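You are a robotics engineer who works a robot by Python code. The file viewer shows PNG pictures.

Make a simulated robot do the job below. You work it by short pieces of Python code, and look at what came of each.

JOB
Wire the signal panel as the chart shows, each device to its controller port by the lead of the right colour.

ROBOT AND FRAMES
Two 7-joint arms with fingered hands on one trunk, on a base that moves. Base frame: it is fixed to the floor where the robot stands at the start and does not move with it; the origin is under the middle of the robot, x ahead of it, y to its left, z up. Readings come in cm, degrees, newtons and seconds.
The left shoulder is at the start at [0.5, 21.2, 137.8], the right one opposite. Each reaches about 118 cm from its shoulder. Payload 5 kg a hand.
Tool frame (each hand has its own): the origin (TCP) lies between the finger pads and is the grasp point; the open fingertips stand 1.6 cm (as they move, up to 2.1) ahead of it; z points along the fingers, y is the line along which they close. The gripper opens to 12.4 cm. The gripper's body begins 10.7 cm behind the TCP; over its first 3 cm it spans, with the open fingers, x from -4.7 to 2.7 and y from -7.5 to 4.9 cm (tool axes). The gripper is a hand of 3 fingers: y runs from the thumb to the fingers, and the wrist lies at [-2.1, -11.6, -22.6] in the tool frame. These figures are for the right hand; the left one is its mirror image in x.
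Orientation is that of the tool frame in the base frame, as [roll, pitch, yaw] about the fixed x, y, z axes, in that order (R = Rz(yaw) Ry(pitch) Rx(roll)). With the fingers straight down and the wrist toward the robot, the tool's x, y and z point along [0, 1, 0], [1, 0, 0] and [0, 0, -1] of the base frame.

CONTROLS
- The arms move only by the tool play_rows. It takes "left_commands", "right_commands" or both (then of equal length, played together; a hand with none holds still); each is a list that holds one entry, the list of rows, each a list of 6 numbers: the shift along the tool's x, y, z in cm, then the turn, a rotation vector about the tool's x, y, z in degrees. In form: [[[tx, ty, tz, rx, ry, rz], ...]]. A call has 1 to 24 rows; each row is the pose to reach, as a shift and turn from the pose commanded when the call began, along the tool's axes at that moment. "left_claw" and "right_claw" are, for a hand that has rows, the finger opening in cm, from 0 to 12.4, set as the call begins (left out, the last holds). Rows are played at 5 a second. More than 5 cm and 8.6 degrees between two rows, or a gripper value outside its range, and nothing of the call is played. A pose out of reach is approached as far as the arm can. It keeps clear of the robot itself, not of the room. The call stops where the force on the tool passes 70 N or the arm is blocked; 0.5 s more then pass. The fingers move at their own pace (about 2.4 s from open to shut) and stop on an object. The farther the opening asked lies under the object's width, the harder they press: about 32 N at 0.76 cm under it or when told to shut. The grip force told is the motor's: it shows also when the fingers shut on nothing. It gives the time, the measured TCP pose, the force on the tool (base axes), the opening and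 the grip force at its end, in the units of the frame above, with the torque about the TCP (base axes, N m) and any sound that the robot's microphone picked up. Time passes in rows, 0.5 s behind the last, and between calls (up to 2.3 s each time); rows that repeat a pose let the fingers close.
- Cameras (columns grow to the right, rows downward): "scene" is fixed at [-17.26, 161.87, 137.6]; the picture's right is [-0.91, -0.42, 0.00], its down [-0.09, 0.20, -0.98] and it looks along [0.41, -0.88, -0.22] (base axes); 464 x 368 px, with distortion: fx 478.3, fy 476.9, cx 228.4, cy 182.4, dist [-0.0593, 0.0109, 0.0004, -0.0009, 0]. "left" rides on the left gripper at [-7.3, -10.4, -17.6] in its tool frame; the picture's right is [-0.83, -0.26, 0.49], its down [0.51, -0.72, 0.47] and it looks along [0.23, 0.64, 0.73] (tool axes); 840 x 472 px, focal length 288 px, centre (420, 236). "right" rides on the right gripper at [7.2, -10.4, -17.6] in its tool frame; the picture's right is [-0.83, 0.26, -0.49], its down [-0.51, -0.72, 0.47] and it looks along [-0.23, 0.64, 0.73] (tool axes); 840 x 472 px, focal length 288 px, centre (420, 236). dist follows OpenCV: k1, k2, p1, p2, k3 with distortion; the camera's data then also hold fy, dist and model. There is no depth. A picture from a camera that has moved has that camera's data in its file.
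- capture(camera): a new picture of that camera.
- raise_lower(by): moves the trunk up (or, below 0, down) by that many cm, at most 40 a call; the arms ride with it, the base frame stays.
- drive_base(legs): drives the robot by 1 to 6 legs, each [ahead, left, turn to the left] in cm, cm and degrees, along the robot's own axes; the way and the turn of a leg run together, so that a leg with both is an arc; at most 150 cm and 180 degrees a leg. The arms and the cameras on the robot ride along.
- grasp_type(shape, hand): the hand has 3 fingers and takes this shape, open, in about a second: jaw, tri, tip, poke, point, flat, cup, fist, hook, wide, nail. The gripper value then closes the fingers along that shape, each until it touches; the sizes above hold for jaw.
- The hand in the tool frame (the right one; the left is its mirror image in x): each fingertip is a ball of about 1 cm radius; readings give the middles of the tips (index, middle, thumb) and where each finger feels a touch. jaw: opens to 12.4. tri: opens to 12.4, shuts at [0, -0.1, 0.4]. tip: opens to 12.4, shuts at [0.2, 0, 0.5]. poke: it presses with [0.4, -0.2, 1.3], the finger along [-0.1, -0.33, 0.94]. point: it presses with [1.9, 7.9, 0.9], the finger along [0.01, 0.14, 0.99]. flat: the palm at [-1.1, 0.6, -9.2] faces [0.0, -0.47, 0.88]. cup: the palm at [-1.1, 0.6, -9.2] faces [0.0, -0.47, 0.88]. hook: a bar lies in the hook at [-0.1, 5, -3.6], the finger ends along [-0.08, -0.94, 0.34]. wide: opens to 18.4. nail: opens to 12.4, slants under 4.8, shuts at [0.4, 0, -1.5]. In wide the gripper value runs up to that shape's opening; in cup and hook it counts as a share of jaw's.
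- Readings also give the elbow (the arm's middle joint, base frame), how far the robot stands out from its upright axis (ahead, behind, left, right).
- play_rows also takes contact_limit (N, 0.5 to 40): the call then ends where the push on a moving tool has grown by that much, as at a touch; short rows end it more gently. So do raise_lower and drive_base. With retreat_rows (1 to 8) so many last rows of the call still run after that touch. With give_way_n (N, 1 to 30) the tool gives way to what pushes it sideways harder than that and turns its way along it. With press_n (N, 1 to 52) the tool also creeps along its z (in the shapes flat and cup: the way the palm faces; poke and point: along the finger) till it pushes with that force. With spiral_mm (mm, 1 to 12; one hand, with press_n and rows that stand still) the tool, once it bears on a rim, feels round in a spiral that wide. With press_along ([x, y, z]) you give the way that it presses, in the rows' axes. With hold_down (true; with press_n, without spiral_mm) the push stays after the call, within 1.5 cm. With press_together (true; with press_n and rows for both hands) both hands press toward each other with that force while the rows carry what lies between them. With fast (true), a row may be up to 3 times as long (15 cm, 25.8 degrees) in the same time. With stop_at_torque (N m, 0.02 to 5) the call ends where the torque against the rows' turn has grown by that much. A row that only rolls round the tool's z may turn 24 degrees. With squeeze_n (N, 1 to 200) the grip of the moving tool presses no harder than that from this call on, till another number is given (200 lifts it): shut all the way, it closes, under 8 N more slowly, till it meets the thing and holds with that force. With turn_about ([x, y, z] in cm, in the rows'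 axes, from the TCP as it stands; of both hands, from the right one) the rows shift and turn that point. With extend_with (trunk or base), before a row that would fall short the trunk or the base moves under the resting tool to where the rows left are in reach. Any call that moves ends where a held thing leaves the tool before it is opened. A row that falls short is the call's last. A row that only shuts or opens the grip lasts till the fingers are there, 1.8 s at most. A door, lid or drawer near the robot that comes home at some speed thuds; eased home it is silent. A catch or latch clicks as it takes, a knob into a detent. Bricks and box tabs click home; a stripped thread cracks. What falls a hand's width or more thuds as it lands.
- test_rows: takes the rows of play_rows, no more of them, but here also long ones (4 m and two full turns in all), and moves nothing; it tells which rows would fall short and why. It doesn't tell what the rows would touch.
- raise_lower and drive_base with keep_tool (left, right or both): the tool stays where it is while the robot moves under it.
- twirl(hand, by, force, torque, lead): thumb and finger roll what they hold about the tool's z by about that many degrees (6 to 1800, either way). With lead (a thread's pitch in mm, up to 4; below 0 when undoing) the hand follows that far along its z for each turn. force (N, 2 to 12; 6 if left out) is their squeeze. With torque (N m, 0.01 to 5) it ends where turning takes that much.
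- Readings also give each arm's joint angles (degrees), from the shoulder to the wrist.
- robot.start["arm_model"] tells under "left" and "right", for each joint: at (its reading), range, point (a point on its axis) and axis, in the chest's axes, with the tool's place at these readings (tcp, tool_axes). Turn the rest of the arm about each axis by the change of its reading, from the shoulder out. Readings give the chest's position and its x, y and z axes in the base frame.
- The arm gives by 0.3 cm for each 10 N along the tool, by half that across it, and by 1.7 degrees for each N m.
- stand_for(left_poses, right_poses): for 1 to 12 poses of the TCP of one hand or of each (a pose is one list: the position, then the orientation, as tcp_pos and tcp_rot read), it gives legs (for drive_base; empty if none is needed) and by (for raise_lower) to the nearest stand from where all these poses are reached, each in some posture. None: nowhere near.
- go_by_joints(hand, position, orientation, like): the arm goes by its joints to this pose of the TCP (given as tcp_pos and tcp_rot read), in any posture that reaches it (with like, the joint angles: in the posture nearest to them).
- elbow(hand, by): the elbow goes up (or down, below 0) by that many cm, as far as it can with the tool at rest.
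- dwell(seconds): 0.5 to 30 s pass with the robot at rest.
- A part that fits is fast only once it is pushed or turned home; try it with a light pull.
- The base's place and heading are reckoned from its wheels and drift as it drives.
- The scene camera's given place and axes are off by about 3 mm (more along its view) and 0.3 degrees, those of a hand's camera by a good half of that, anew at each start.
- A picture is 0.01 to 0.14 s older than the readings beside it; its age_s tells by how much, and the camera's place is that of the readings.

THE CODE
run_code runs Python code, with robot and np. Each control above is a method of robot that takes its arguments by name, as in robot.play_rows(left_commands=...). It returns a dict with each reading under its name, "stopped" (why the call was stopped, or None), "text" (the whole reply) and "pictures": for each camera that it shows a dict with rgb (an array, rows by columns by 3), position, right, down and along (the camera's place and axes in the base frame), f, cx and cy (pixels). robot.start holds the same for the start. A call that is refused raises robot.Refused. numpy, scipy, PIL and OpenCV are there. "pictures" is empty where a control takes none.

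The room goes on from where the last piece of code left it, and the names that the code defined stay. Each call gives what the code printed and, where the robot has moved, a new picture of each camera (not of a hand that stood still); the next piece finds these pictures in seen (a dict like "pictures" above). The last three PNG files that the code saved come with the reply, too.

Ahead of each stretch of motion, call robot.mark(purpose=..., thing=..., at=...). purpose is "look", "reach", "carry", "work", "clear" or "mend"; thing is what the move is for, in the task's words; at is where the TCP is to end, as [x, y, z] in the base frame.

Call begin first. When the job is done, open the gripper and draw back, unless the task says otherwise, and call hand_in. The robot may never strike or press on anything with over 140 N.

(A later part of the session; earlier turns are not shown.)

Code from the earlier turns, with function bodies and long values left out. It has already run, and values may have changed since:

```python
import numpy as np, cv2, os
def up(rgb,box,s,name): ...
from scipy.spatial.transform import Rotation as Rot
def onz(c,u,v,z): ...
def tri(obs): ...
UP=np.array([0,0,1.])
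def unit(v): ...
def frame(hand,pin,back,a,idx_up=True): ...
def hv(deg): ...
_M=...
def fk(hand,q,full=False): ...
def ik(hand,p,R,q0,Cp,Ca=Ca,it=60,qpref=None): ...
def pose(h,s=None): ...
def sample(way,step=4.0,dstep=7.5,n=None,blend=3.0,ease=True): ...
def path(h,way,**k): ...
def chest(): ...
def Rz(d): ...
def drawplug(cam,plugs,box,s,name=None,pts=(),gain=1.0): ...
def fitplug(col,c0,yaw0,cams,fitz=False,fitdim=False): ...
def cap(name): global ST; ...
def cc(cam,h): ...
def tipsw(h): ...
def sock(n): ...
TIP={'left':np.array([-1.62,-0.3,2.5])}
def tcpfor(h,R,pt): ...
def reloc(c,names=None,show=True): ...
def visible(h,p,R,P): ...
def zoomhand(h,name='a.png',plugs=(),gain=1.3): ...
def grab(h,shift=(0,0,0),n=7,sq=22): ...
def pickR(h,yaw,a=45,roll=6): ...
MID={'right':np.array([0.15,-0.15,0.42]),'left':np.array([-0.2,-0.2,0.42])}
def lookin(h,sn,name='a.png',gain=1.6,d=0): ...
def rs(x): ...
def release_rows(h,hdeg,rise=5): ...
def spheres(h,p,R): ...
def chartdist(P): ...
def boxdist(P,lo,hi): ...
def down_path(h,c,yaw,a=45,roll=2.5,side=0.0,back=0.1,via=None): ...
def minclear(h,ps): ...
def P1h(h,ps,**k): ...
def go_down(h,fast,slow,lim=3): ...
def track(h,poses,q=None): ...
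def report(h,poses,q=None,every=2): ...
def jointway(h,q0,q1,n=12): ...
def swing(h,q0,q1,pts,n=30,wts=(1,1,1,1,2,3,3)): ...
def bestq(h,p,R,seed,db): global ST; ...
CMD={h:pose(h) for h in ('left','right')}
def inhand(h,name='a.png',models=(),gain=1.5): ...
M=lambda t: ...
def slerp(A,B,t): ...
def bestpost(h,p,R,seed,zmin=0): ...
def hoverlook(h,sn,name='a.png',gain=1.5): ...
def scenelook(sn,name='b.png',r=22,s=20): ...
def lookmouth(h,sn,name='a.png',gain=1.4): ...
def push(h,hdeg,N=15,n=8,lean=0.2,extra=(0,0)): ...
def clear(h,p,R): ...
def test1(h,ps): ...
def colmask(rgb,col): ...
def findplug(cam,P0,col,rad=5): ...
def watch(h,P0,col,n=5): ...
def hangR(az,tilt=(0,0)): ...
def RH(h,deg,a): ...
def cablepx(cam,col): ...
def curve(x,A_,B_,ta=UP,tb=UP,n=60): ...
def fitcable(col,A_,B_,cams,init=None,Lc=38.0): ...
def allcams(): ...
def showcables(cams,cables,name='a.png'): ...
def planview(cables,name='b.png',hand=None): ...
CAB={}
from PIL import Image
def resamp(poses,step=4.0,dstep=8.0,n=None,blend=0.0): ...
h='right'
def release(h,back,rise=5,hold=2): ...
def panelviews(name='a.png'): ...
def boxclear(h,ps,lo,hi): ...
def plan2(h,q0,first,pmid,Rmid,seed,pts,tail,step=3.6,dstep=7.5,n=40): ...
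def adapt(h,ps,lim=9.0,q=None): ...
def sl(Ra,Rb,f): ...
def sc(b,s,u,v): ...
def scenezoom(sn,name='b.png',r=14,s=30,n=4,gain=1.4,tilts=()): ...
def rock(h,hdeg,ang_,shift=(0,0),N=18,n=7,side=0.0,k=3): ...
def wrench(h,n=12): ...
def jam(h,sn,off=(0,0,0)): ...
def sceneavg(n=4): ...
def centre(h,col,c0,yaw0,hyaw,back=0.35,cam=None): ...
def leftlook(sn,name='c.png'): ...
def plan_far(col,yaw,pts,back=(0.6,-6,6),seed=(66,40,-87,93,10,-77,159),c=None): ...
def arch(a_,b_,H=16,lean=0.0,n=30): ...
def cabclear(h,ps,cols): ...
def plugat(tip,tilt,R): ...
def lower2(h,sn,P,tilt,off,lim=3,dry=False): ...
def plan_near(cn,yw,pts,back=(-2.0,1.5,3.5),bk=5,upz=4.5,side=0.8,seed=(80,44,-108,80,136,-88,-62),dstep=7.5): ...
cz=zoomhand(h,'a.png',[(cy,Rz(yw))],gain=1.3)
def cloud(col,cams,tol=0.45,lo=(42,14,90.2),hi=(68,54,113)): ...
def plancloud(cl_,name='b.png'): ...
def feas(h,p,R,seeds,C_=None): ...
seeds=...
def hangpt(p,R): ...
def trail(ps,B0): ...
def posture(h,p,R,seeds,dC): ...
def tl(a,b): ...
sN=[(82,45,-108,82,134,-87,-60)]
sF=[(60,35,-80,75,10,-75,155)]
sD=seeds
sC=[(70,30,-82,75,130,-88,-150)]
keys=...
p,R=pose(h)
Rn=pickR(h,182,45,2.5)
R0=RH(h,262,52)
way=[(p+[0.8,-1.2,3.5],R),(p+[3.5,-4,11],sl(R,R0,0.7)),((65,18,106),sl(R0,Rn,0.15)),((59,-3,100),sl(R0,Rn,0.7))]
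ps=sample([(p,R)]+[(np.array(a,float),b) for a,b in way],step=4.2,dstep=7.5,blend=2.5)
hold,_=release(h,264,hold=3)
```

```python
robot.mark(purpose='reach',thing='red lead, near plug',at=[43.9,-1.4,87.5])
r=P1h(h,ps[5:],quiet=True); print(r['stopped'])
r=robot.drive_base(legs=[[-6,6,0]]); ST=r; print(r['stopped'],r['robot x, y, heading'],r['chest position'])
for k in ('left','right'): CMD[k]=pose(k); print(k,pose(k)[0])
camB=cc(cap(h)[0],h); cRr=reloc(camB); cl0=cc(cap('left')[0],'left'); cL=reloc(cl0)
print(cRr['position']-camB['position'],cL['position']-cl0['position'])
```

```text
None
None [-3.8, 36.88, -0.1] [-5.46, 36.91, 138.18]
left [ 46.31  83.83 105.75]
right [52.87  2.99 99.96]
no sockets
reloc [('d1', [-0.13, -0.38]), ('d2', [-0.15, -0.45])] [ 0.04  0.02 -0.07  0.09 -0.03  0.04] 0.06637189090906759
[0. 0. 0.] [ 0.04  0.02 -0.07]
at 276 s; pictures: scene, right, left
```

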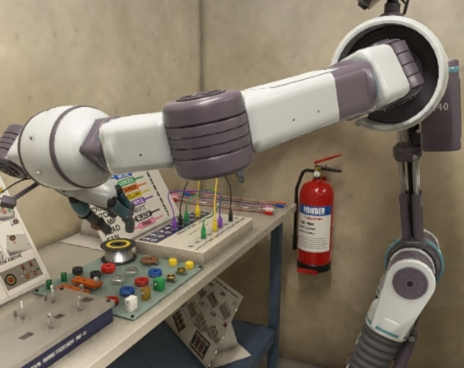

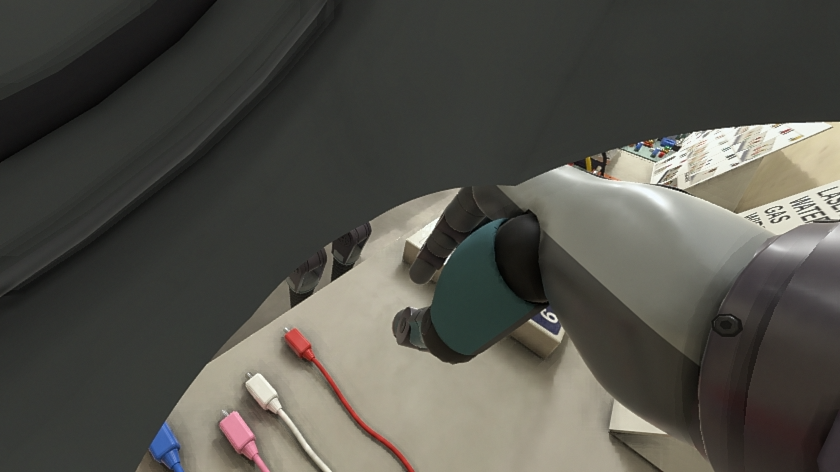

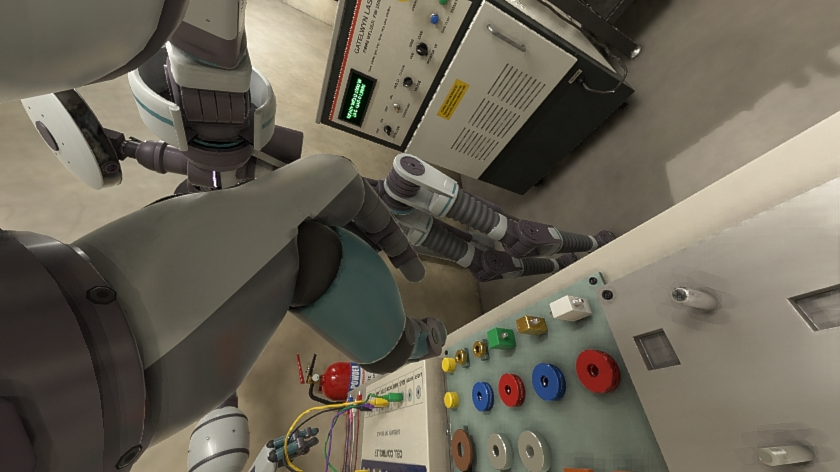

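```python
c,yw,_=fitplug('red',onz(camB,298,342,86.83),178,[camB]); print(c,yw)
Rn=pickR(h,180,45,2.5); gn=np.array([c[0]+0.35,c[1],87.3])-Rn@MID[h]; pre=gn-4.5*hv(180)+1.2*hv(270)+[0,0,3.5]
ps=path(h,[(pre,Rn)],step=3.5,dstep=7.5); tr=report(h,ps); 
r=P1h(h,ps,rc=2.3)
camB=cc(cap(h)[0],h); c,yw,_=fitplug('red',c,yw,[camB]); c,yw,_=fitplug('red',c,yw,[camB]); print(c,yw)
drawplug(camB,[(c,Rz(yw))],(320,260,450,370),8,'a.png',pts=tipsw(h),gain=1.2)
```

```text
[43.42 -1.54 86.83] 177.78465783971322
0 ok [52.  2. 99.] [ 84.  51. -97.  72. 134. -97. -88.] dq 2 E [ 28. -19. 130.] W [ 69.  -7. 116.]
2 ok [51.  0. 95.] [  82.   51. -100.   69.  135.  -96.  -80.] dq 4 E [ 28. -19. 129.] W [ 68. -10. 112.]
4 ok [49. -2. 92.] [  80.   51. -102.   64.  135.  -95.  -72.] dq 4 E [ 28. -19. 128.] W [ 66. -13. 107.]
5 ok [49. -3. 91.] [  79.   50. -103.   63.  136.  -95.  -70.] dq 2 E [ 28. -19. 127.] W [ 66. -14. 106.]
{'chart': (21.1, 16, 5), 'wall': (19.0, 22, 0), 'panel': (12.1, 11, 3), 'table': (3.4, 6, 5)}
right err [ 0.12 -0.01  0.22] 0.23
t 278.0 stopped: None
right p [48.8, -2.59, 91.2] rot [-176.5, -44.8, 177.7] F [-0.6, -0.2, -0.1] w 2.3 g 0.1 q [78.6, 50.4, -102.0, 63.1, 135.1, -94.9, -69.9] elb [27.31, -18.89, 126.98]
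  | right joints allow a turn about the tool's z of: [220.0, -30.0]
  | stops so far: 1
[43.36 -1.53 86.83] 177.97355993569087
at 278 s; pictures: scene, right, a.png
```

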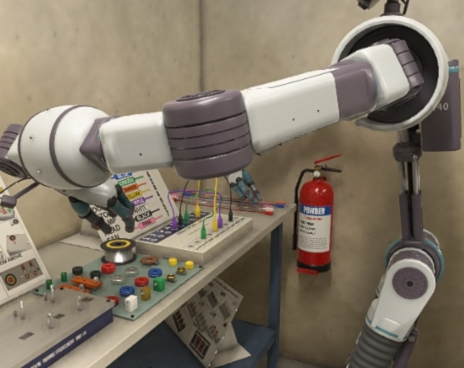

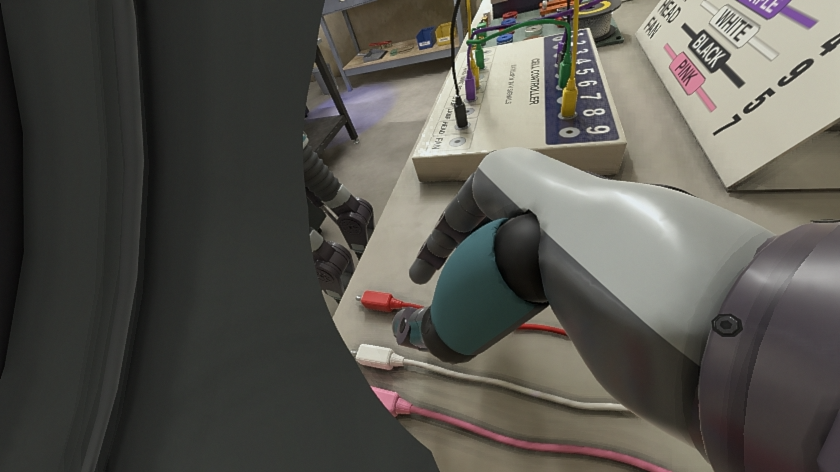

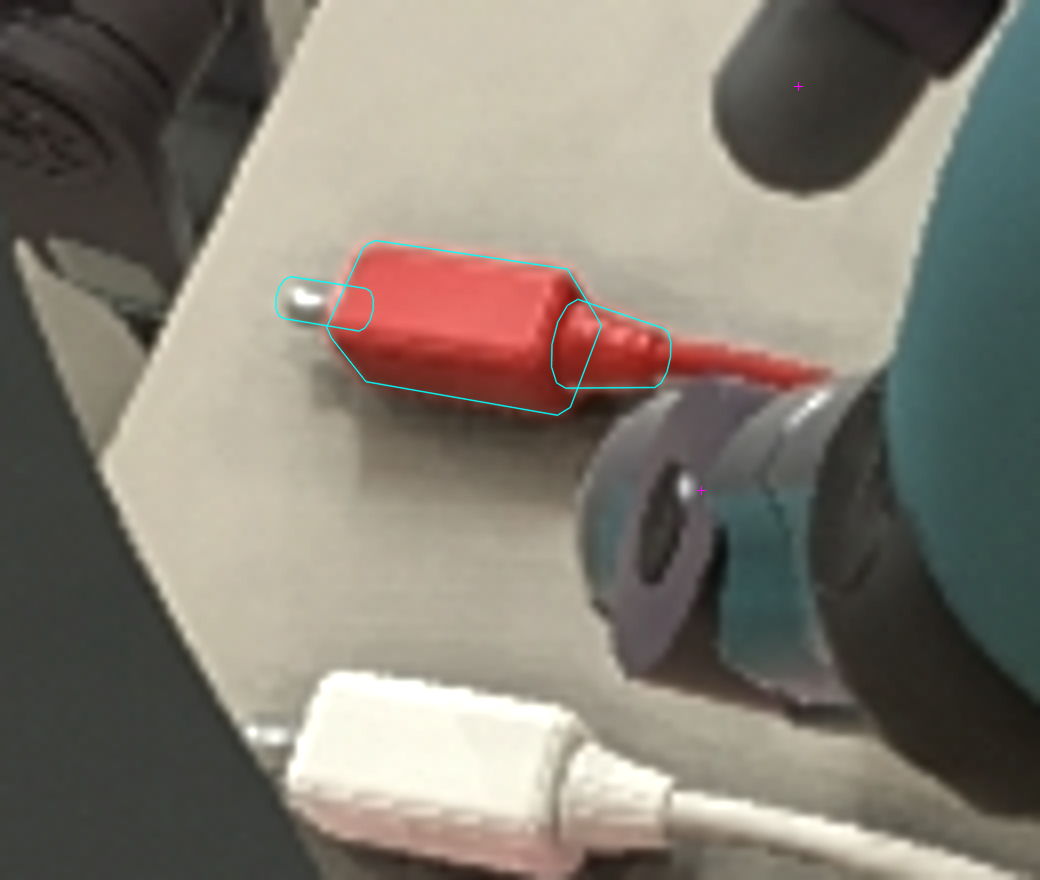

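```python
def pick(h,col,c,yw,hyaw=None,back=0.35,side=0.0):
    hyaw=yw if hyaw is None else hyaw
    fast,slow=down_path(h,c,hyaw,back=back,side=side); t=test1(h,fast+slow); print(t,minclear(h,fast+slow)); assert 'every row' in t
    r=P1h(h,fast,quiet=True); assert not r['stopped']
    c2,y2,d=centre(h,col,c,yw,hyaw,back=back); d=d+side*hv(hyaw+90)
    if np.linalg.norm(d)>0.6 or abs(y2-yw)>12: zoomhand(h,'a.png',[(c2,Rz(y2))]); print('large change'); return None
    p,R=CMD[h]; pm=pose(h)[0]
    slow=[(s_+d,R_) for s_,R_ in slow]
    r=P1h(h,slow,contact_limit=3); CMD[h]=(pose(h)[0],slow[-1][1]); print(np.array(tipsw(h))[[0,2]])
    cz=zoomhand(h,'b.png',[(c2,Rz(y2))]); return centre(h,col,c2,y2,hyaw,back=back,cam=cz)
res=pick(h,'red',c,yw,178)
if res is not None and np.linalg.norm(res[2])<0.4 and tipsw(h)[0][2]<87.45:
    r=grab(h,res[2],n=7,sq=8); cz=zoomhand(h,'a.png',[(res[0],Rz(res[1]))])
```

```text
every row is in reach {'chart': (21.6, 16, 0), 'wall': (22.3, 22, 0), 'panel': (11.7, 11, 2), 'table': (-0.5, 6, 9)}
plug [42.96 -1.35 86.83] 183.48014466045993 shift [-0.54  0.02  0.  ] along/side 0.5438286340845968 0.0037667333539449354
right err [0.2  0.13 0.45] 0.45
t 281.8 stopped: stopped in row 6 (right hand): the force on the tool changed by as much as was asked; the commanded pose now lies on the row's line, as far along as the tool got
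right p [43.77, -1.25, 87.58] rot [-176.2, -44.8, 175.7] F [-0.4, 0.8, -0.3] w 2.3 g 0.0 q [75.5, 54.6, -102.6, 71.6, 134.6, -87.8, -68.0] elb [24.14, -21.3, 125.98]
  | right joints allow a turn about the tool's z of: [240.0, -70.0]
  | stops so far: 1
  | stopped in row 6 (right hand): the force on the tool changed by as much as was asked; the commanded pose now lies on the row's line, as far along as the tool got
[[43.33  0.86 87.25]
 [43.47 -3.46 87.35]]
plug [42.94 -1.38 86.83] 185.6939063559102 shift [-0.11 -0.05  0.  ] along/side 0.11030865161697552 0.05129924422707958
right err [-0.17 -0.08  0.09] 0.45
t 283.7 stopped: None
right p [43.49, -1.38, 87.67] rot [-176.2, -44.8, 175.7] F [-1.1, 1.9, 3.3] w 1.0 g 7.9 q [75.4, 54.8, -102.5, 71.7, 134.6, -87.8, -68.1] elb [24.01, -21.34, 126.07]
  | left_mean force: [0.02, -0.06, -0.07]
  | right_mean force: [0.0, -0.08, 1.59]
  | right_touch: [[0.21, 0.86, 0.46], -, [-0.02, -0.62, 0.36]]
  | right joints allow a turn about the tool's z of: [240.0, -70.0]
  | stops so far: 1
[[0.22, 1.5, 0.56], [-1.24, -0.41, -7.01], [-0.05, -1.4, 0.23]] tips [[42.98  0.12 87.36]
 [43.32 -2.78 87.54]]
at 284 s; pictures: scene, right, b.png, a.png
```

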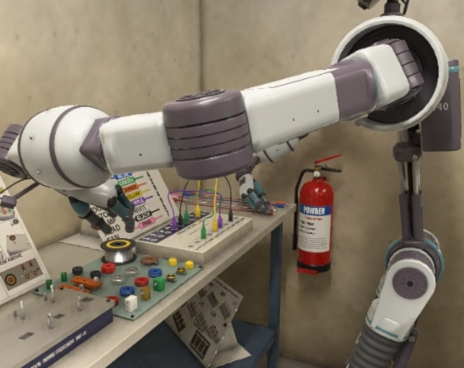

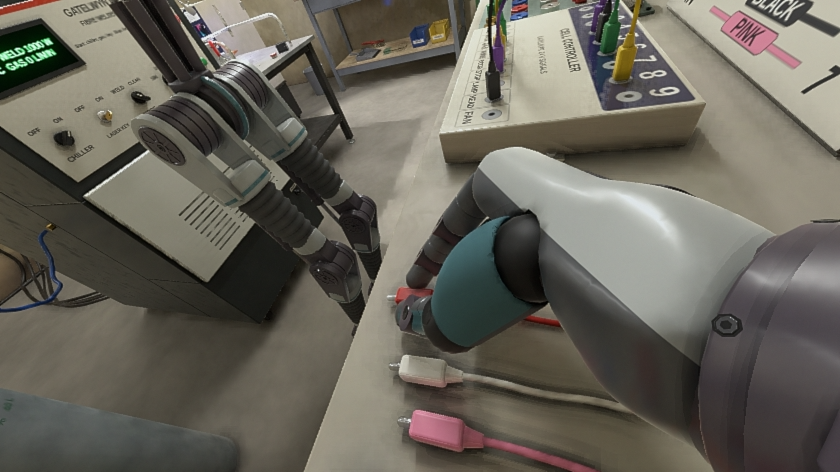

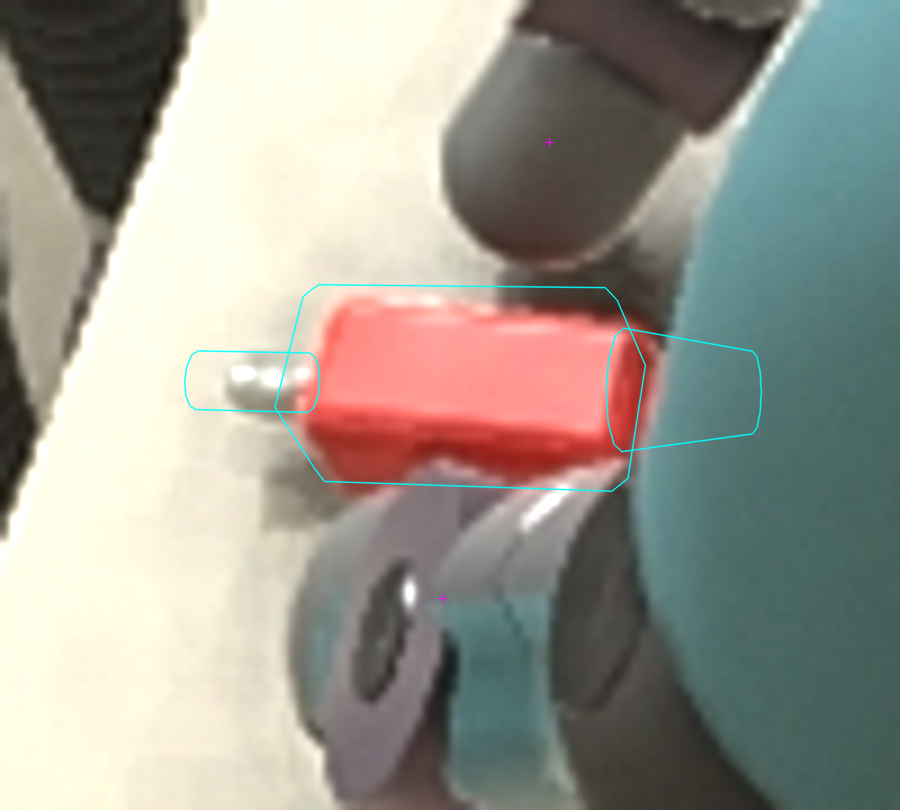

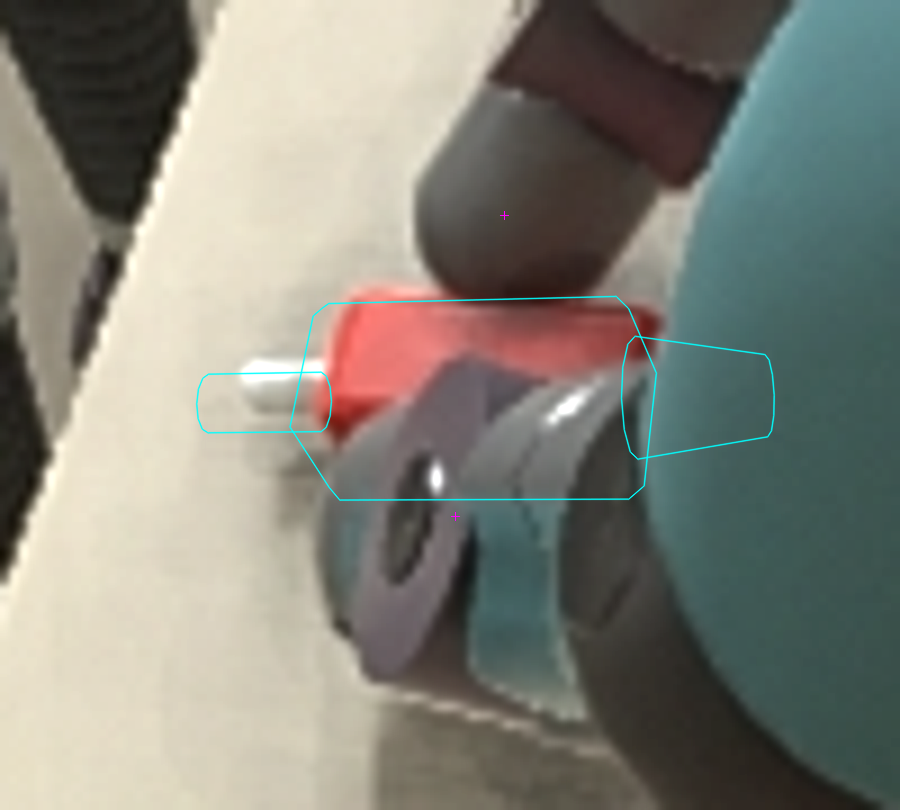

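```python
TIP['right']=np.array([1.35,-0.1,2.5])
p,R=pose(h); CMD[h]=(p-0.035*np.array(ST[h+'_wrist_force']),R); C,A=chest()
Rd=tl(-3,0)@RH(h,106,45); hovd=tcpfor(h,Rd,sock('d1')+[-0.1,-0.25,1.7])
Rv=frame(h,unit(hv(180)*0.707-UP*0.707),unit(hv(180)*0.707+UP*0.707),45)   # hand straight down, thumb to the right
def mk(way,**k): return adapt(h,path(h,[(np.array(a,float),b) for a,b in way],**k),10)
way=[(p+[0,0,4],R),((44,1,110),R),((39,7,123),sl(R,Rd,0.1)),((33,18,125),sl(R,Rd,0.3)),((33,33,121),sl(R,Rd,0.65)),((36,48,107),Rd),(hovd+[-6,0,1.5],Rd),(hovd,Rd)]
ps=mk(way,step=4.0,dstep=7.5,blend=3); tr=track(h,ps); B=trail(ps,(85.9,-2.2,86.8))
for i,t in enumerate(tr): print(i,t['ok'],np.round(ps[i][0]),np.round(t['q']),round(t['dq']),'E',np.round(t['E']),'W',np.round(t['W']),'B',np.round(B[i]))
print(test1(h,ps[:24]))
```

```text
0 True [44. -1. 89.] [  77.   56. -102.   74.  134.  -88.  -67.] 2 E [ 24. -22. 127.] W [ 61. -13. 104.] B [86. -2. 87.]
1 True [44. -1. 93.] [  79.   58. -102.   77.  135.  -89.  -64.] 4 E [ 23. -23. 129.] W [ 61. -13. 108.] B [86. -2. 87.]
2 True [44. -1. 97.] [  82.   60. -101.   81.  135.  -91.  -60.] 3 E [ 22. -24. 131.] W [ 61. -12. 112.] B [86. -2. 87.]
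3 True [ 44.  -0. 101.] [  85.   61. -100.   83.  136.  -92.  -57.] 3 E [ 22. -24. 132.] W [ 61. -12. 116.] B [86. -2. 87.]
4 True [ 44.   0. 105.] [  87.   62. -100.   86.  137.  -94.  -54.] 3 E [ 21. -25. 133.] W [ 61. -11. 120.] B [82. -2. 87.]
5 True [ 44.   1. 108.] [ 90.  63. -99.  88. 138. -95. -51.] 3 E [ 21. -25. 135.] W [ 61. -11. 123.] B [80. -2. 87.]
6 True [ 43.   2. 112.] [ 93.  65. -98.  92. 138. -94. -47.] 4 E [ 20. -26. 136.] W [ 60.  -9. 127.] B [76. -1. 87.]
7 True [ 42.   3. 115.] [ 96.  67. -96.  97. 138. -93. -42.] 5 E [ 18. -27. 137.] W [ 58.  -8. 132.] B [72. -1. 87.]
8 True [ 41.   5. 118.] [ 98.  69. -95. 102. 137. -91. -37.] 5 E [ 17. -28. 138.] W [ 56.  -6. 136.] B [66.  0. 87.]
9 True [ 39.   7. 122.] [101.  70. -94. 107. 137. -89. -31.] 6 E [ 16. -28. 139.] W [ 53.  -5. 140.] B [59.  2. 87.]
10 True [ 38.   9. 123.] [104.  71. -93. 114. 134. -85. -24.] 7 E [ 15. -29. 140.] W [ 50.  -2. 143.] B [51.  6. 87.]
11 True [ 36.  13. 124.] [107.  72. -92. 121. 129. -80. -16.] 9 E [ 14. -29. 141.] W [ 46.   2. 145.] B [43. 11. 87.]
12 True [ 34.  16. 125.] [109.  71. -92. 127. 123. -76.  -6.] 9 E [ 14. -28. 142.] W [ 42.   6. 147.] B [41. 14. 88.]
13 True [ 33.  19. 125.] [111.  69. -92. 133. 116. -73.   3.] 10 E [ 16. -28. 143.] W [ 38.  10. 148.] B [40. 16. 89.]
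14 True [ 33.  21. 124.] [113.  66. -92. 137. 109. -71.  13.] 10 E [ 18. -27. 144.] W [ 36.  13. 148.] B [39. 18. 89.]
15 True [ 33.  24. 124.] [114.  63. -93. 140. 101. -70.  23.] 10 E [ 20. -25. 146.] W [ 34.  17. 148.] B [39. 20. 89.]
16 True [ 33.  26. 123.] [116.  58. -94. 142.  94. -71.  33.] 10 E [ 23. -23. 147.] W [ 32.  20. 148.] B [39. 22. 89.]
17 True [ 33.  28. 122.] [117.  53. -95. 144.  88. -73.  43.] 10 E [ 26. -20. 149.] W [ 30.  24. 147.] B [38. 24. 88.]
18 False [ 33.  30. 122.] [118.  46. -96. 144.  82. -77.  53.] 10 E [ 29. -17. 151.] W [ 29.  28. 147.] B [38. 26. 88.]
19 False [ 33.  33. 121.] [118.  39. -98. 144.  77. -81.  62.] 10 E [ 33. -12. 152.] W [ 27.  32. 145.] B [38. 28. 88.]
20 False [ 33.  35. 119.] [ 118.   30. -100.  144.   72.  -87.   72.] 10 E [ 37.  -5. 153.] W [ 25.  36. 143.] B [38. 30. 86.]
21 True [ 34.  38. 117.] [ 117.   20. -104.  143.   67.  -93.   81.] 10 E [ 40.   2. 153.] W [ 23.  41. 139.] B [38. 33. 84.]
22 True [ 35.  41. 114.] [ 115.   11. -108.  139.   65. -100.   89.] 9 E [ 42.  10. 152.] W [ 22.  46. 135.] B [38. 36. 82.]
23 True [ 35.  43. 111.] [ 113.    2. -111.  133.   64. -105.   95.] 9 E [ 43.  17. 151.] W [ 21.  50. 131.] B [38. 38. 79.]
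24 True [ 36.  46. 109.] [ 111.   -6. -114.  127.   64. -110.   99.] 8 E [ 42.  23. 148.] W [ 20.  55. 127.] B [37. 41. 77.]
25 True [ 37.  48. 106.] [ 109.  -11. -118.  121.   63. -112.  101.] 6 E [ 42.  28. 146.] W [ 21.  59. 123.] B [38. 43. 74.]
26 True [ 38.  49. 102.] [ 106.  -13. -121.  117.   61. -110.  100.] 4 E [ 42.  29. 144.] W [ 22.  60. 119.] B [39. 44. 70.]
27 True [40. 50. 99.] [ 104.  -14. -124.  112.   58. -108.   99.] 4 E [ 42.  30. 142.] W [ 24.  61. 116.] B [39. 44. 87.]
28 True [42. 51. 96.] [ 102.  -15. -126.  108.   56. -105.   98.] 5 E [ 42.  30. 140.] W [ 26.  61. 113.] B [39. 44. 87.]
29 True [45. 51. 95.] [ 101.  -14. -128.  104.   54. -102.   95.] 4 E [ 42.  30. 140.] W [ 29.  62. 112.] B [39. 44. 87.]
30 True [47. 51. 94.] [ 101.  -14. -129.  102.   53. -100.   93.] 2 E [ 42.  29. 140.] W [ 31.  62. 111.] B [39. 44. 87.]
right hand would fall short: row 19, 20, 21 (row 19: joint 4 at its end (1 is at the shoulder); short by 1.1 cm and 3.0 degrees; another posture of the arm reaches the last pose; with extend_with the
at 284 s; pictures: scene
```

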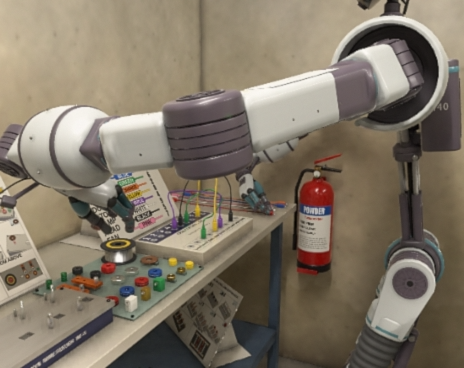

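```python
q0=np.array(ST[h+'_joint angles'],float)
pa=np.array([40,5,105.]); Ra=R
qa=track(h,sample([CMD[h],(p+[0,0,4],R),(pa,Ra)]))[-1]['q']
pb=np.array([37.5,48,104.]); qb,ok=ik(h,pb,Rd,np.array([107,-12,-120,118,61,-110,100.]),C,A)
sw=swing(h,qa,qb,[pa,(35,11,119),(33,20,122),(33,34,120),pb],n=50)
def slowdown(ps,B,vb=4.0):
    allp=[CMD[h]]+list(ps); Bs=np.array([B[0]]+list(B)); cost=np.maximum(np.linalg.norm(np.diff(Bs[:,:2],axis=0),axis=1)/vb,1); cost=np.convolve(np.pad(cost,1,'edge'),[0.25,0.5,0.25],'valid'); cost=np.maximum(cost,1)
    c=np.r_[0,np.cumsum(cost)]; m=int(np.ceil(c[-1]-1e-6)); out=[]
    for x in np.linspace(0,c[-1],m+1)[1:]:
        i=min(int(np.searchsorted(c,x-1e-9)),len(c)-1); f=float(np.clip((x-c[i-1])/(c[i]-c[i-1]),0,1)); out.append((allp[i-1][0]*(1-f)+allp[i][0]*f,sl(allp[i-1][1],allp[i][1],f)))
    return out
ps=adapt(h,sample([CMD[h],(p+[0,0,4],R)]+sw+[(hovd+[-6,0,1.5],Rd),(hovd,Rd)],step=4.0,dstep=7.5,blend=2.5),10)
ps=slowdown(ps,trail(ps,(85.9,-2.2,86.8)))
tr=track(h,ps); B=trail(ps,(85.9,-2.2,86.8))
for i,t in enumerate(tr): print(i,t['ok'],np.round(ps[i][0]),np.round(t['q']),round(t['dq']),'E',np.round(t['E']),'W',np.round(t['W']),'B',np.round(B[i]))
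print(test1(h,ps[:24]),cabclear(h,ps,['yellow','black']))
```

```text
0 True [44. -1. 89.] [  77.   56. -102.   74.  134.  -88.  -67.] 2 E [ 24. -22. 127.] W [ 61. -13. 104.] B [86. -2. 87.]
1 True [43. -1. 93.] [  79.   58. -102.   79.  135.  -89.  -63.] 5 E [ 23. -23. 129.] W [ 60. -12. 108.] B [86. -2. 87.]
2 True [42.  1. 97.] [  82.   60. -101.   84.  135.  -88.  -59.] 5 E [ 22. -24. 130.] W [ 59. -10. 112.] B [86. -2. 87.]
3 True [ 41.   2. 100.] [  84.   62. -101.   88.  135.  -88.  -55.] 4 E [ 21. -25. 132.] W [ 59.  -9. 115.] B [85. -2. 87.]
4 True [ 41.   4. 102.] [  85.   63. -100.   92.  136.  -88.  -52.] 4 E [ 20. -25. 133.] W [ 58.  -8. 117.] B [79. -1. 87.]
5 True [ 40.   5. 105.] [  88.   64. -100.   96.  135.  -88.  -47.] 5 E [ 20. -26. 134.] W [ 57.  -6. 120.] B [77. -1. 87.]
6 True [ 39.   6. 108.] [  91.   64. -100.  100.  133.  -89.  -41.] 7 E [ 20. -26. 135.] W [ 56.  -3. 124.] B [74. -0. 87.]
7 True [ 38.   8. 111.] [  95.   63. -100.  105.  129.  -91.  -32.] 8 E [ 21. -25. 137.] W [ 55.   1. 128.] B [71.  1. 87.]
8 True [ 37.   9. 114.] [  99.   62. -101.  110.  126.  -93.  -24.] 8 E [ 22. -25. 139.] W [ 54.   5. 132.] B [68.  2. 87.]
9 True [ 36.  10. 116.] [ 103.   61. -101.  114.  123.  -94.  -17.] 7 E [ 23. -24. 140.] W [ 52.   8. 136.] B [64.  3. 87.]
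10 True [ 35.  11. 118.] [ 106.   58. -101.  117.  121.  -95.  -11.] 7 E [ 24. -23. 142.] W [ 50.  12. 139.] B [60.  5. 87.]
11 True [ 35.  13. 120.] [ 109.   55. -101.  120.  118.  -96.   -4.] 6 E [ 26. -22. 144.] W [ 48.  17. 141.] B [56.  6. 87.]
12 True [ 34.  16. 120.] [ 111.   51. -101.  123.  115.  -97.    2.] 6 E [ 28. -19. 145.] W [ 46.  21. 142.] B [53.  9. 87.]
13 True [ 34.  18. 121.] [ 113.   46. -101.  125.  113.  -98.    8.] 6 E [ 31. -16. 147.] W [ 44.  26. 143.] B [50. 11. 87.]
14 True [ 33.  20. 122.] [ 114.   41. -102.  127.  110.  -98.   14.] 6 E [ 33. -13. 149.] W [ 41.  30. 144.] B [47. 14. 87.]
15 True [ 33.  23. 121.] [ 116.   35. -102.  128.  107.  -99.   21.] 7 E [ 35.  -9. 151.] W [ 39.  34. 144.] B [45. 17. 87.]
16 True [ 33.  26. 121.] [ 117.   29. -103.  129.  103.  -99.   28.] 7 E [ 37.  -5. 152.] W [ 36.  38. 143.] B [44. 19. 87.]
17 True [ 33.  29. 121.] [ 118.   24. -104.  130.  100.  -99.   36.] 7 E [ 39.  -0. 154.] W [ 33.  42. 143.] B [43. 22. 87.]
18 True [ 33.  32. 120.] [ 119.   18. -104.  130.   96.  -99.   43.] 8 E [ 39.   4. 155.] W [ 31.  45. 142.] B [42. 24. 87.]
19 True [ 33.  35. 119.] [ 119.   13. -106.  129.   92.  -99.   51.] 8 E [ 40.   8. 155.] W [ 29.  48. 140.] B [42. 24. 87.]
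20 True [ 34.  37. 117.] [ 119.    9. -108.  128.   88. -100.   59.] 8 E [ 41.  12. 155.] W [ 28.  50. 138.] B [42. 24. 87.]
21 True [ 35.  39. 114.] [ 118.    4. -110.  127.   84. -101.   67.] 8 E [ 41.  15. 154.] W [ 27.  52. 135.] B [42. 24. 87.]
22 True [ 35.  41. 112.] [ 117.    0. -113.  126.   79. -102.   75.] 8 E [ 42.  19. 153.] W [ 25.  54. 132.] B [42. 24. 87.]
23 True [ 36.  43. 110.] [ 116.   -4. -115.  124.   75. -104.   83.] 8 E [ 42.  22. 152.] W [ 24.  55. 129.] B [42. 24. 87.]
24 True [ 36.  45. 108.] [ 114.   -8. -117.  123.   71. -105.   91.] 8 E [ 42.  25. 150.] W [ 23.  57. 126.] B [42. 24. 87.]
25 True [ 37.  47. 105.] [ 112.  -11. -120.  121.   67. -107.   98.] 7 E [ 41.  28. 149.] W [ 22.  58. 123.] B [42. 24. 87.]
26 True [ 38.  49. 102.] [ 110.  -14. -123.  117.   63. -107.  102.] 4 E [ 41.  30. 146.] W [ 22.  59. 119.] B [42. 24. 87.]
27 True [40. 50. 99.] [ 107.  -16. -126.  113.   61. -105.  102.] 5 E [ 41.  31. 144.] W [ 24.  60. 116.] B [42. 24. 87.]
28 True [42. 51. 96.] [ 105.  -17. -128.  108.   59. -102.  100.] 5 E [ 41.  32. 142.] W [ 26.  61. 113.] B [42. 24. 87.]
29 True [45. 51. 95.] [ 104.  -16. -130.  104.   57.  -99.   97.] 4 E [ 41.  31. 142.] W [ 29.  62. 112.] B [42. 24. 87.]
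30 True [47. 51. 94.] [ 104.  -16. -131.  102.   56.  -97.   95.] 2 E [ 42.  31. 141.] W [ 31.  62. 111.] B [42. 24. 87.]
every row is in reach [18.3, 17.3, 15.8, 14.8, 14.1, 13.6, 13.5, 13.9, 14.7, 15.6, 16.3, 16.6, 16.7, 16.7, 16.8, 16.8, 16.4, 16.1, 16.1, 15.9, 15.3, 14.8, 14.2, 13.9, 14.0, 14.5, 14.8, 14.9, 15.2, 14.2, 13.8]
at 284 s; pictures: scene
```

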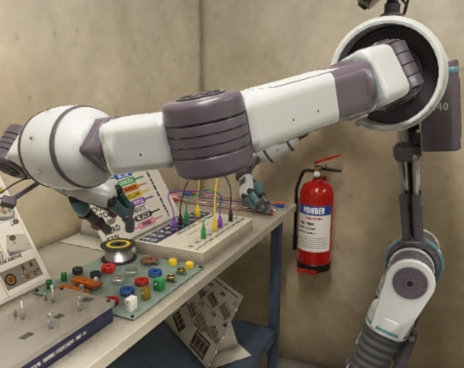

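```python
pa=np.array([39,4,105.]); qa=track(h,sample([CMD[h],(p+[0,0,4],R),(pa,Ra)]))[-1]['q']
pb=np.array([35,47,106.]); qb,ok=ik(h,pb,Rd,np.array([109,-12,-118,122,63,-110,100.]),C,A)
sw=swing(h,qa,qb,[pa,(32,9,121),(29.5,18,124.5),(30,33,122),pb],n=50)
ps=adapt(h,sample([CMD[h],(p+[0,0,4],R)]+sw+[(hovd+[-6,0,1.5],Rd),(hovd,Rd)],step=4.0,dstep=7.5,blend=2.5),10)
ps=slowdown(ps,trail(ps,(85.9,-2.2,86.8)),3.5)
tr=track(h,ps); B=trail(ps,(85.9,-2.2,86.8))
for i,t in enumerate(tr):
    if i%2==0 or not t['ok']: print(i,t['ok'],np.round(ps[i][0]),np.round(t['q']),round(t['dq']),'E',np.round(t['E']),'W',np.round(t['W']),'B',np.round(B[i]))
print(len(ps),test1(h,ps[:24]),test1(h,ps[::2]))
```

```text
0 True [44. -1. 89.] [  77.   56. -102.   74.  134.  -88.  -67.] 2 E [ 24. -22. 127.] W [ 61. -13. 104.] B [86. -2. 87.]
2 True [42.  1. 96.] [  82.   61. -101.   84.  135.  -88.  -59.] 6 E [ 21. -24. 131.] W [ 59. -11. 111.] B [86. -2. 87.]
4 True [ 40.   3. 102.] [  85.   64. -100.   92.  135.  -88.  -53.] 4 E [ 20. -26. 133.] W [ 57.  -9. 117.] B [83. -2. 87.]
6 True [ 38.   5. 107.] [  90.   66. -100.  100.  134.  -89.  -44.] 6 E [ 19. -27. 135.] W [ 56.  -5. 122.] B [75. -1. 87.]
8 True [ 36.   6. 112.] [  97.   66. -100.  109.  128.  -92.  -29.] 7 E [ 19. -27. 137.] W [ 53.   0. 130.] B [68.  1. 87.]
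10 True [ 34.   8. 117.] [ 103.   65. -100.  116.  124.  -95.  -18.] 6 E [ 19. -26. 140.] W [ 50.   5. 136.] B [62.  3. 87.]
12 True [ 32.   9. 120.] [107.  63. -99. 122. 121. -97.  -8.] 5 E [ 21. -25. 142.] W [ 47.  10. 141.] B [55.  5. 87.]
14 True [ 31.  12. 122.] [111.  59. -99. 126. 118. -99.   0.] 4 E [ 23. -23. 144.] W [ 44.  16. 143.] B [49.  7. 87.]
16 True [ 31.  14. 123.] [ 113.   53.  -99.  129.  115. -100.    7.] 3 E [ 26. -21. 146.] W [ 41.  21. 145.] B [43. 11. 87.]
18 True [ 30.  17. 124.] [ 115.   48.  -99.  132.  113. -101.   13.] 3 E [ 29. -17. 149.] W [ 39.  26. 146.] B [37. 17. 87.]
20 True [ 30.  21. 124.] [ 118.   38. -100.  135.  108. -102.   23.] 6 E [ 34. -11. 152.] W [ 34.  33. 146.] B [37. 21. 88.]
22 True [ 30.  27. 123.] [ 120.   25. -101.  136.  102. -102.   38.] 7 E [ 38.  -2. 155.] W [ 29.  40. 145.] B [37. 27. 88.]
24 True [ 30.  33. 121.] [ 121.   14. -102.  135.   94. -102.   53.] 8 E [ 40.   7. 157.] W [ 25.  46. 142.] B [37. 32. 87.]
26 True [ 32.  37. 117.] [ 120.    5. -107.  132.   86. -103.   69.] 8 E [ 41.  15. 156.] W [ 23.  50. 137.] B [37. 35. 84.]
28 True [ 33.  42. 112.] [ 117.   -3. -112.  129.   78. -105.   85.] 8 E [ 41.  22. 154.] W [ 21.  54. 131.] B [37. 38. 80.]
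30 True [ 35.  46. 108.] [ 114.  -11. -118.  125.   70. -108.  100.] 7 E [ 41.  27. 150.] W [ 20.  57. 125.] B [36. 40. 75.]
32 True [ 38.  49. 102.] [ 110.  -15. -124.  117.   64. -106.  104.] 4 E [ 41.  31. 146.] W [ 22.  59. 118.] B [39. 43. 70.]
34 True [42. 51. 96.] [ 105.  -17. -129.  108.   59. -101.  100.] 5 E [ 41.  32. 142.] W [ 26.  61. 113.] B [39. 43. 87.]
36 True [47. 51. 94.] [ 104.  -16. -131.  102.   57.  -96.   96.] 2 E [ 41.  31. 142.] W [ 31.  62. 111.] B [39. 43. 87.]
37 every row is in reach every row is in reach
at 284 s; pictures: scene
```

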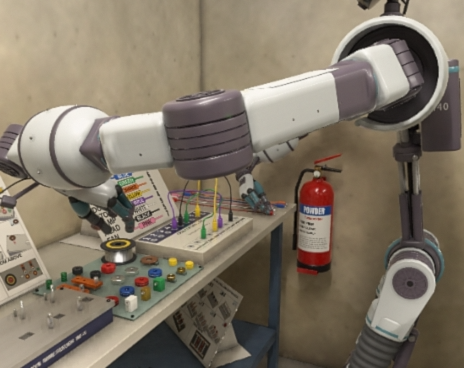

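```python
robot.mark(purpose='carry',thing='red lead plug to the LASER socket',at=[float(x) for x in hovd])
r=P1h(h,ps[:17],rc=0,squeeze_n=20); print(r['right_fingertips'])
cs=sceneavg(); up(cs['rgb'],(160,90,330,260),6,'a.png')
```

```text
right err [  9.14 -10.55 -19.38] 50.86
t 285.7 stopped: stopped in row 8 (right hand): the held thing left the tool; the commanded pose is now the measured one
right p [39.78, 3.42, 103.52] rot [-174.9, -44.4, 174.8] F [0.2, -0.4, 0.5] w 0.0 g 0.0 q [86.5, 65.0, -99.6, 95.1, 134.9, -88.0, -50.1] elb [19.0, -25.94, 133.08]
  | right joints allow a turn about the tool's z of: [230.0, -90.0]
  | stops so far: 1
  | stopped in row 8 (right hand): the held thing left the tool; the commanded pose is now the measured one
[[0.25, 1.11, 0.51], [-1.27, -0.4, -5.7], [0.0, -0.88, 0.43]]
at 286 s; pictures: scene, right, a.png
```

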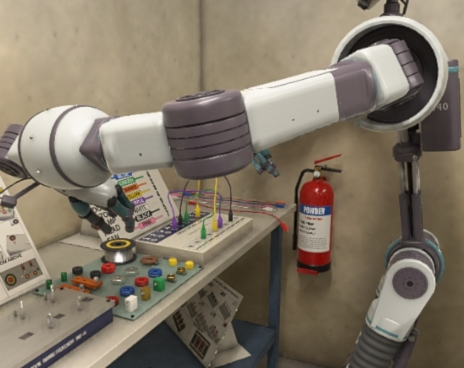

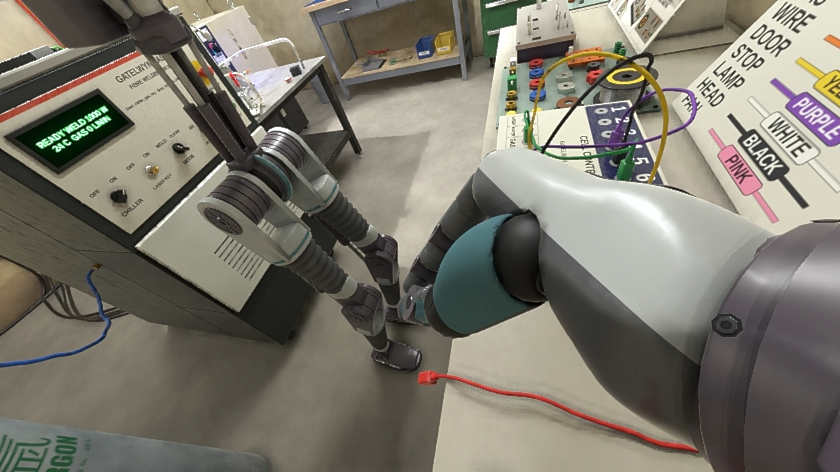

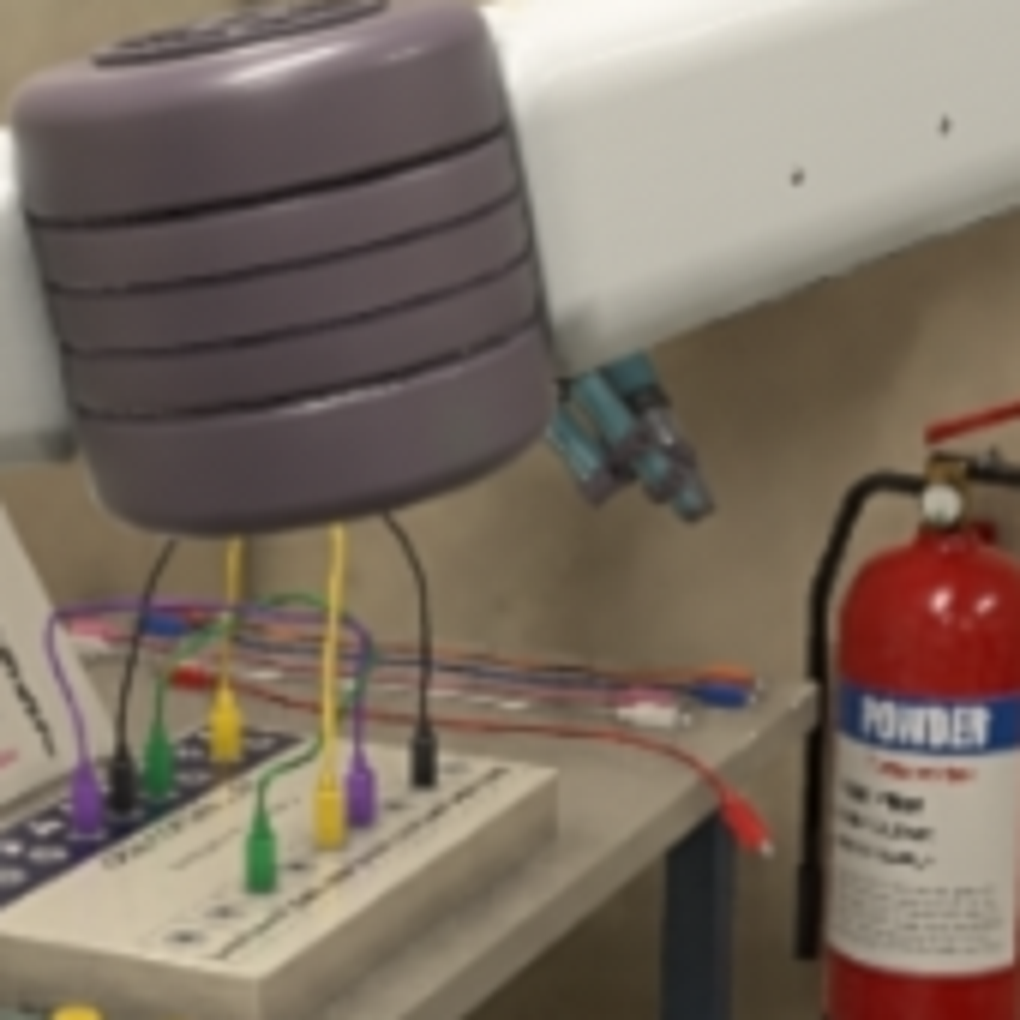

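```python
cR=cc(cap(h)[0],h); cS=sceneavg(); 
bR=(400,350,470,400); up(cR['rgb'],bR,12,'a.png'); bS=(265,205,305,245); up(cS['rgb'],bS,20,'b.png')
for i in range(3):
    a_=cc(cap(h)[0],h); print(findplug(a_,[35,2,82],'red',rad=5))
print(onz(cS,160+190/6,90+677/6,86.83))
```

```text
(np.float64(427.2732408674379), np.float64(375.7161856781523))
(np.float64(427.272488098221), np.float64(375.7053161279546))
(np.float64(427.28787973757886), np.float64(375.71343654673854))
[76.12 -0.5  86.83]
at 287 s; pictures: a.png, b.png
```

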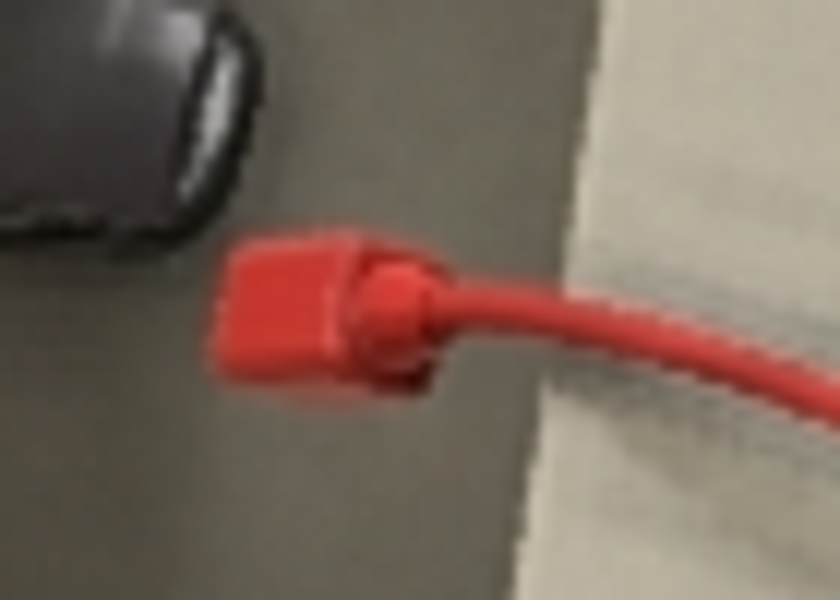

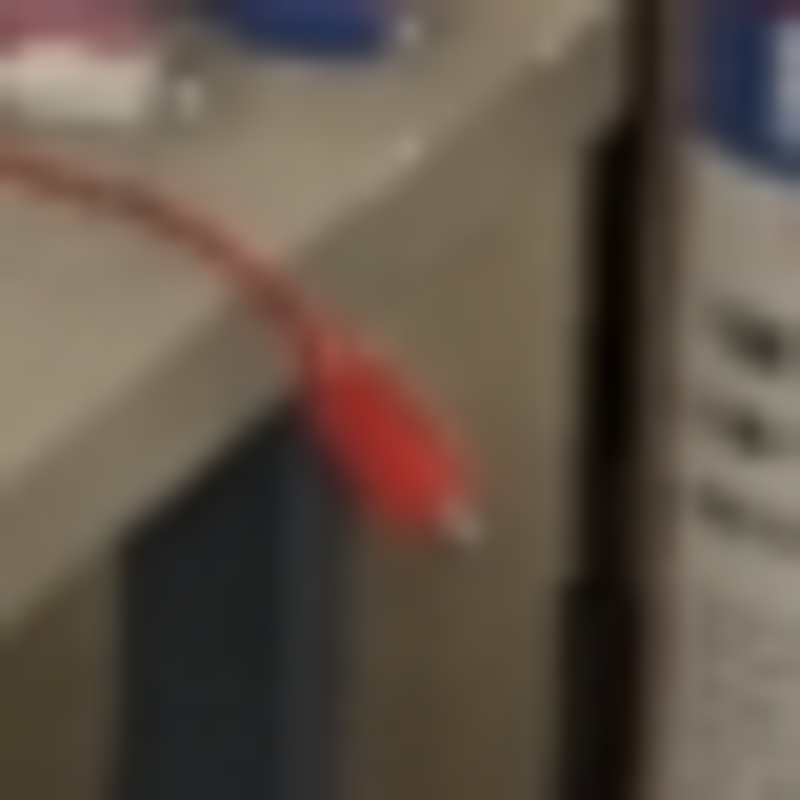

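```python
Pc,e=tri([(cR,*sc(bR,12,320,318)),(cS,*sc(bS,20,398,455))]); print(Pc,e)
Pt,e=tri([(cR,*sc(bR,12,425,305)),(cS,*sc(bS,20,315,345))]); print(Pt,e)
pin=unit(Pc-Pt); print(pin,np.linalg.norm(Pc-Pt))
def plugR(pin,side):
    y=unit(np.array(side,float)-pin*(np.array(side,float)@pin)); return np.column_stack([pin,y,np.cross(pin,y)])
pin=unit(np.array([-0.62,-0.03,-0.78]))
a_=drawplug(cR,[(Pc,plugR(pin,(0,1,0)))],bR,12,None); b_=drawplug(cS,[(Pc,plugR(pin,(0,1,0)))],bS,15,None)
Image.fromarray(np.hstack([a_,b_])).save('a.png')
```

```text
[35.51  2.52 82.98] [0.08, 0.08]
[37.15  2.4  84.85] [0.12, 0.12]
[-0.66  0.05 -0.75] 2.485688898602323
at 287 s; pictures: a.png
```

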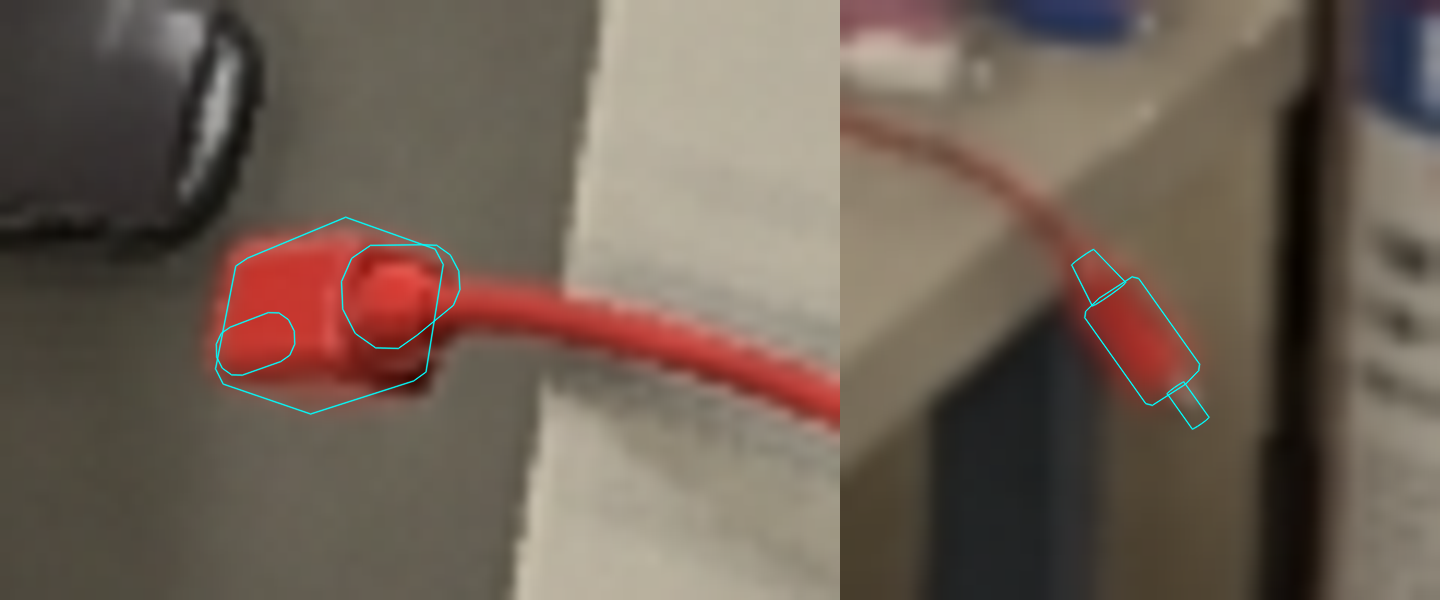

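```python
pin=unit(np.array([-0.64,0.05,-0.77])); Rg=frame(h,pin,UP,50); midc=np.array([0.15,-0.05,0.42])
pg=Pc-0.4*pin-Rg@midc; print(pg,Rg,clear(h,pg,Rg))
CMD[h]=pose(h)
ps=path(h,[(pg+[-0.5,0,7],Rg),(pg+[0,0,3.0],Rg)],step=3.5,dstep=7.5); tr=report(h,ps); print(test1(h,ps))
```

```text
[35.91  2.54 83.71] [[-1.    0.08  0.  ]
 [ 0.08  1.   -0.  ]
 [-0.    0.   -1.  ]] {'chart': (34.4, 11), 'wall': (50.5, 22), 'panel': (8.9, 11), 'table': (0.4, 11)}
0 ok [ 39.   3. 102.] [ 86.  66. -99.  97. 133. -85. -52.] dq 3 E [ 18. -27. 133.] W [ 55.  -8. 119.]
2 ok [38.  3. 98.] [ 84.  73. -99. 106. 125. -71. -58.] dq 7 E [ 13. -29. 133.] W [ 49.  -8. 118.]
4 ok [37.  3. 94.] [  80.   79. -100.  114.  116.  -56.  -64.] dq 8 E [  8. -31. 134.] W [ 42.  -9. 116.]
6 ok [36.  3. 88.] [  75.   82. -103.  117.  110.  -41.  -72.] dq 7 E [  6. -31. 133.] W [ 37.  -9. 111.]
7 ok [36.  3. 87.] [  74.   80. -104.  115.  111.  -39.  -73.] dq 2 E [  6. -31. 133.] W [ 37.  -9. 109.]
{'chart': (31.3, 18, 0), 'wall': (32.1, 22, 0), 'panel': (8.9, 11, 7), 'table': (2.0, 6, 7)}
every row is in reach
at 287 s; pictures: scene
```

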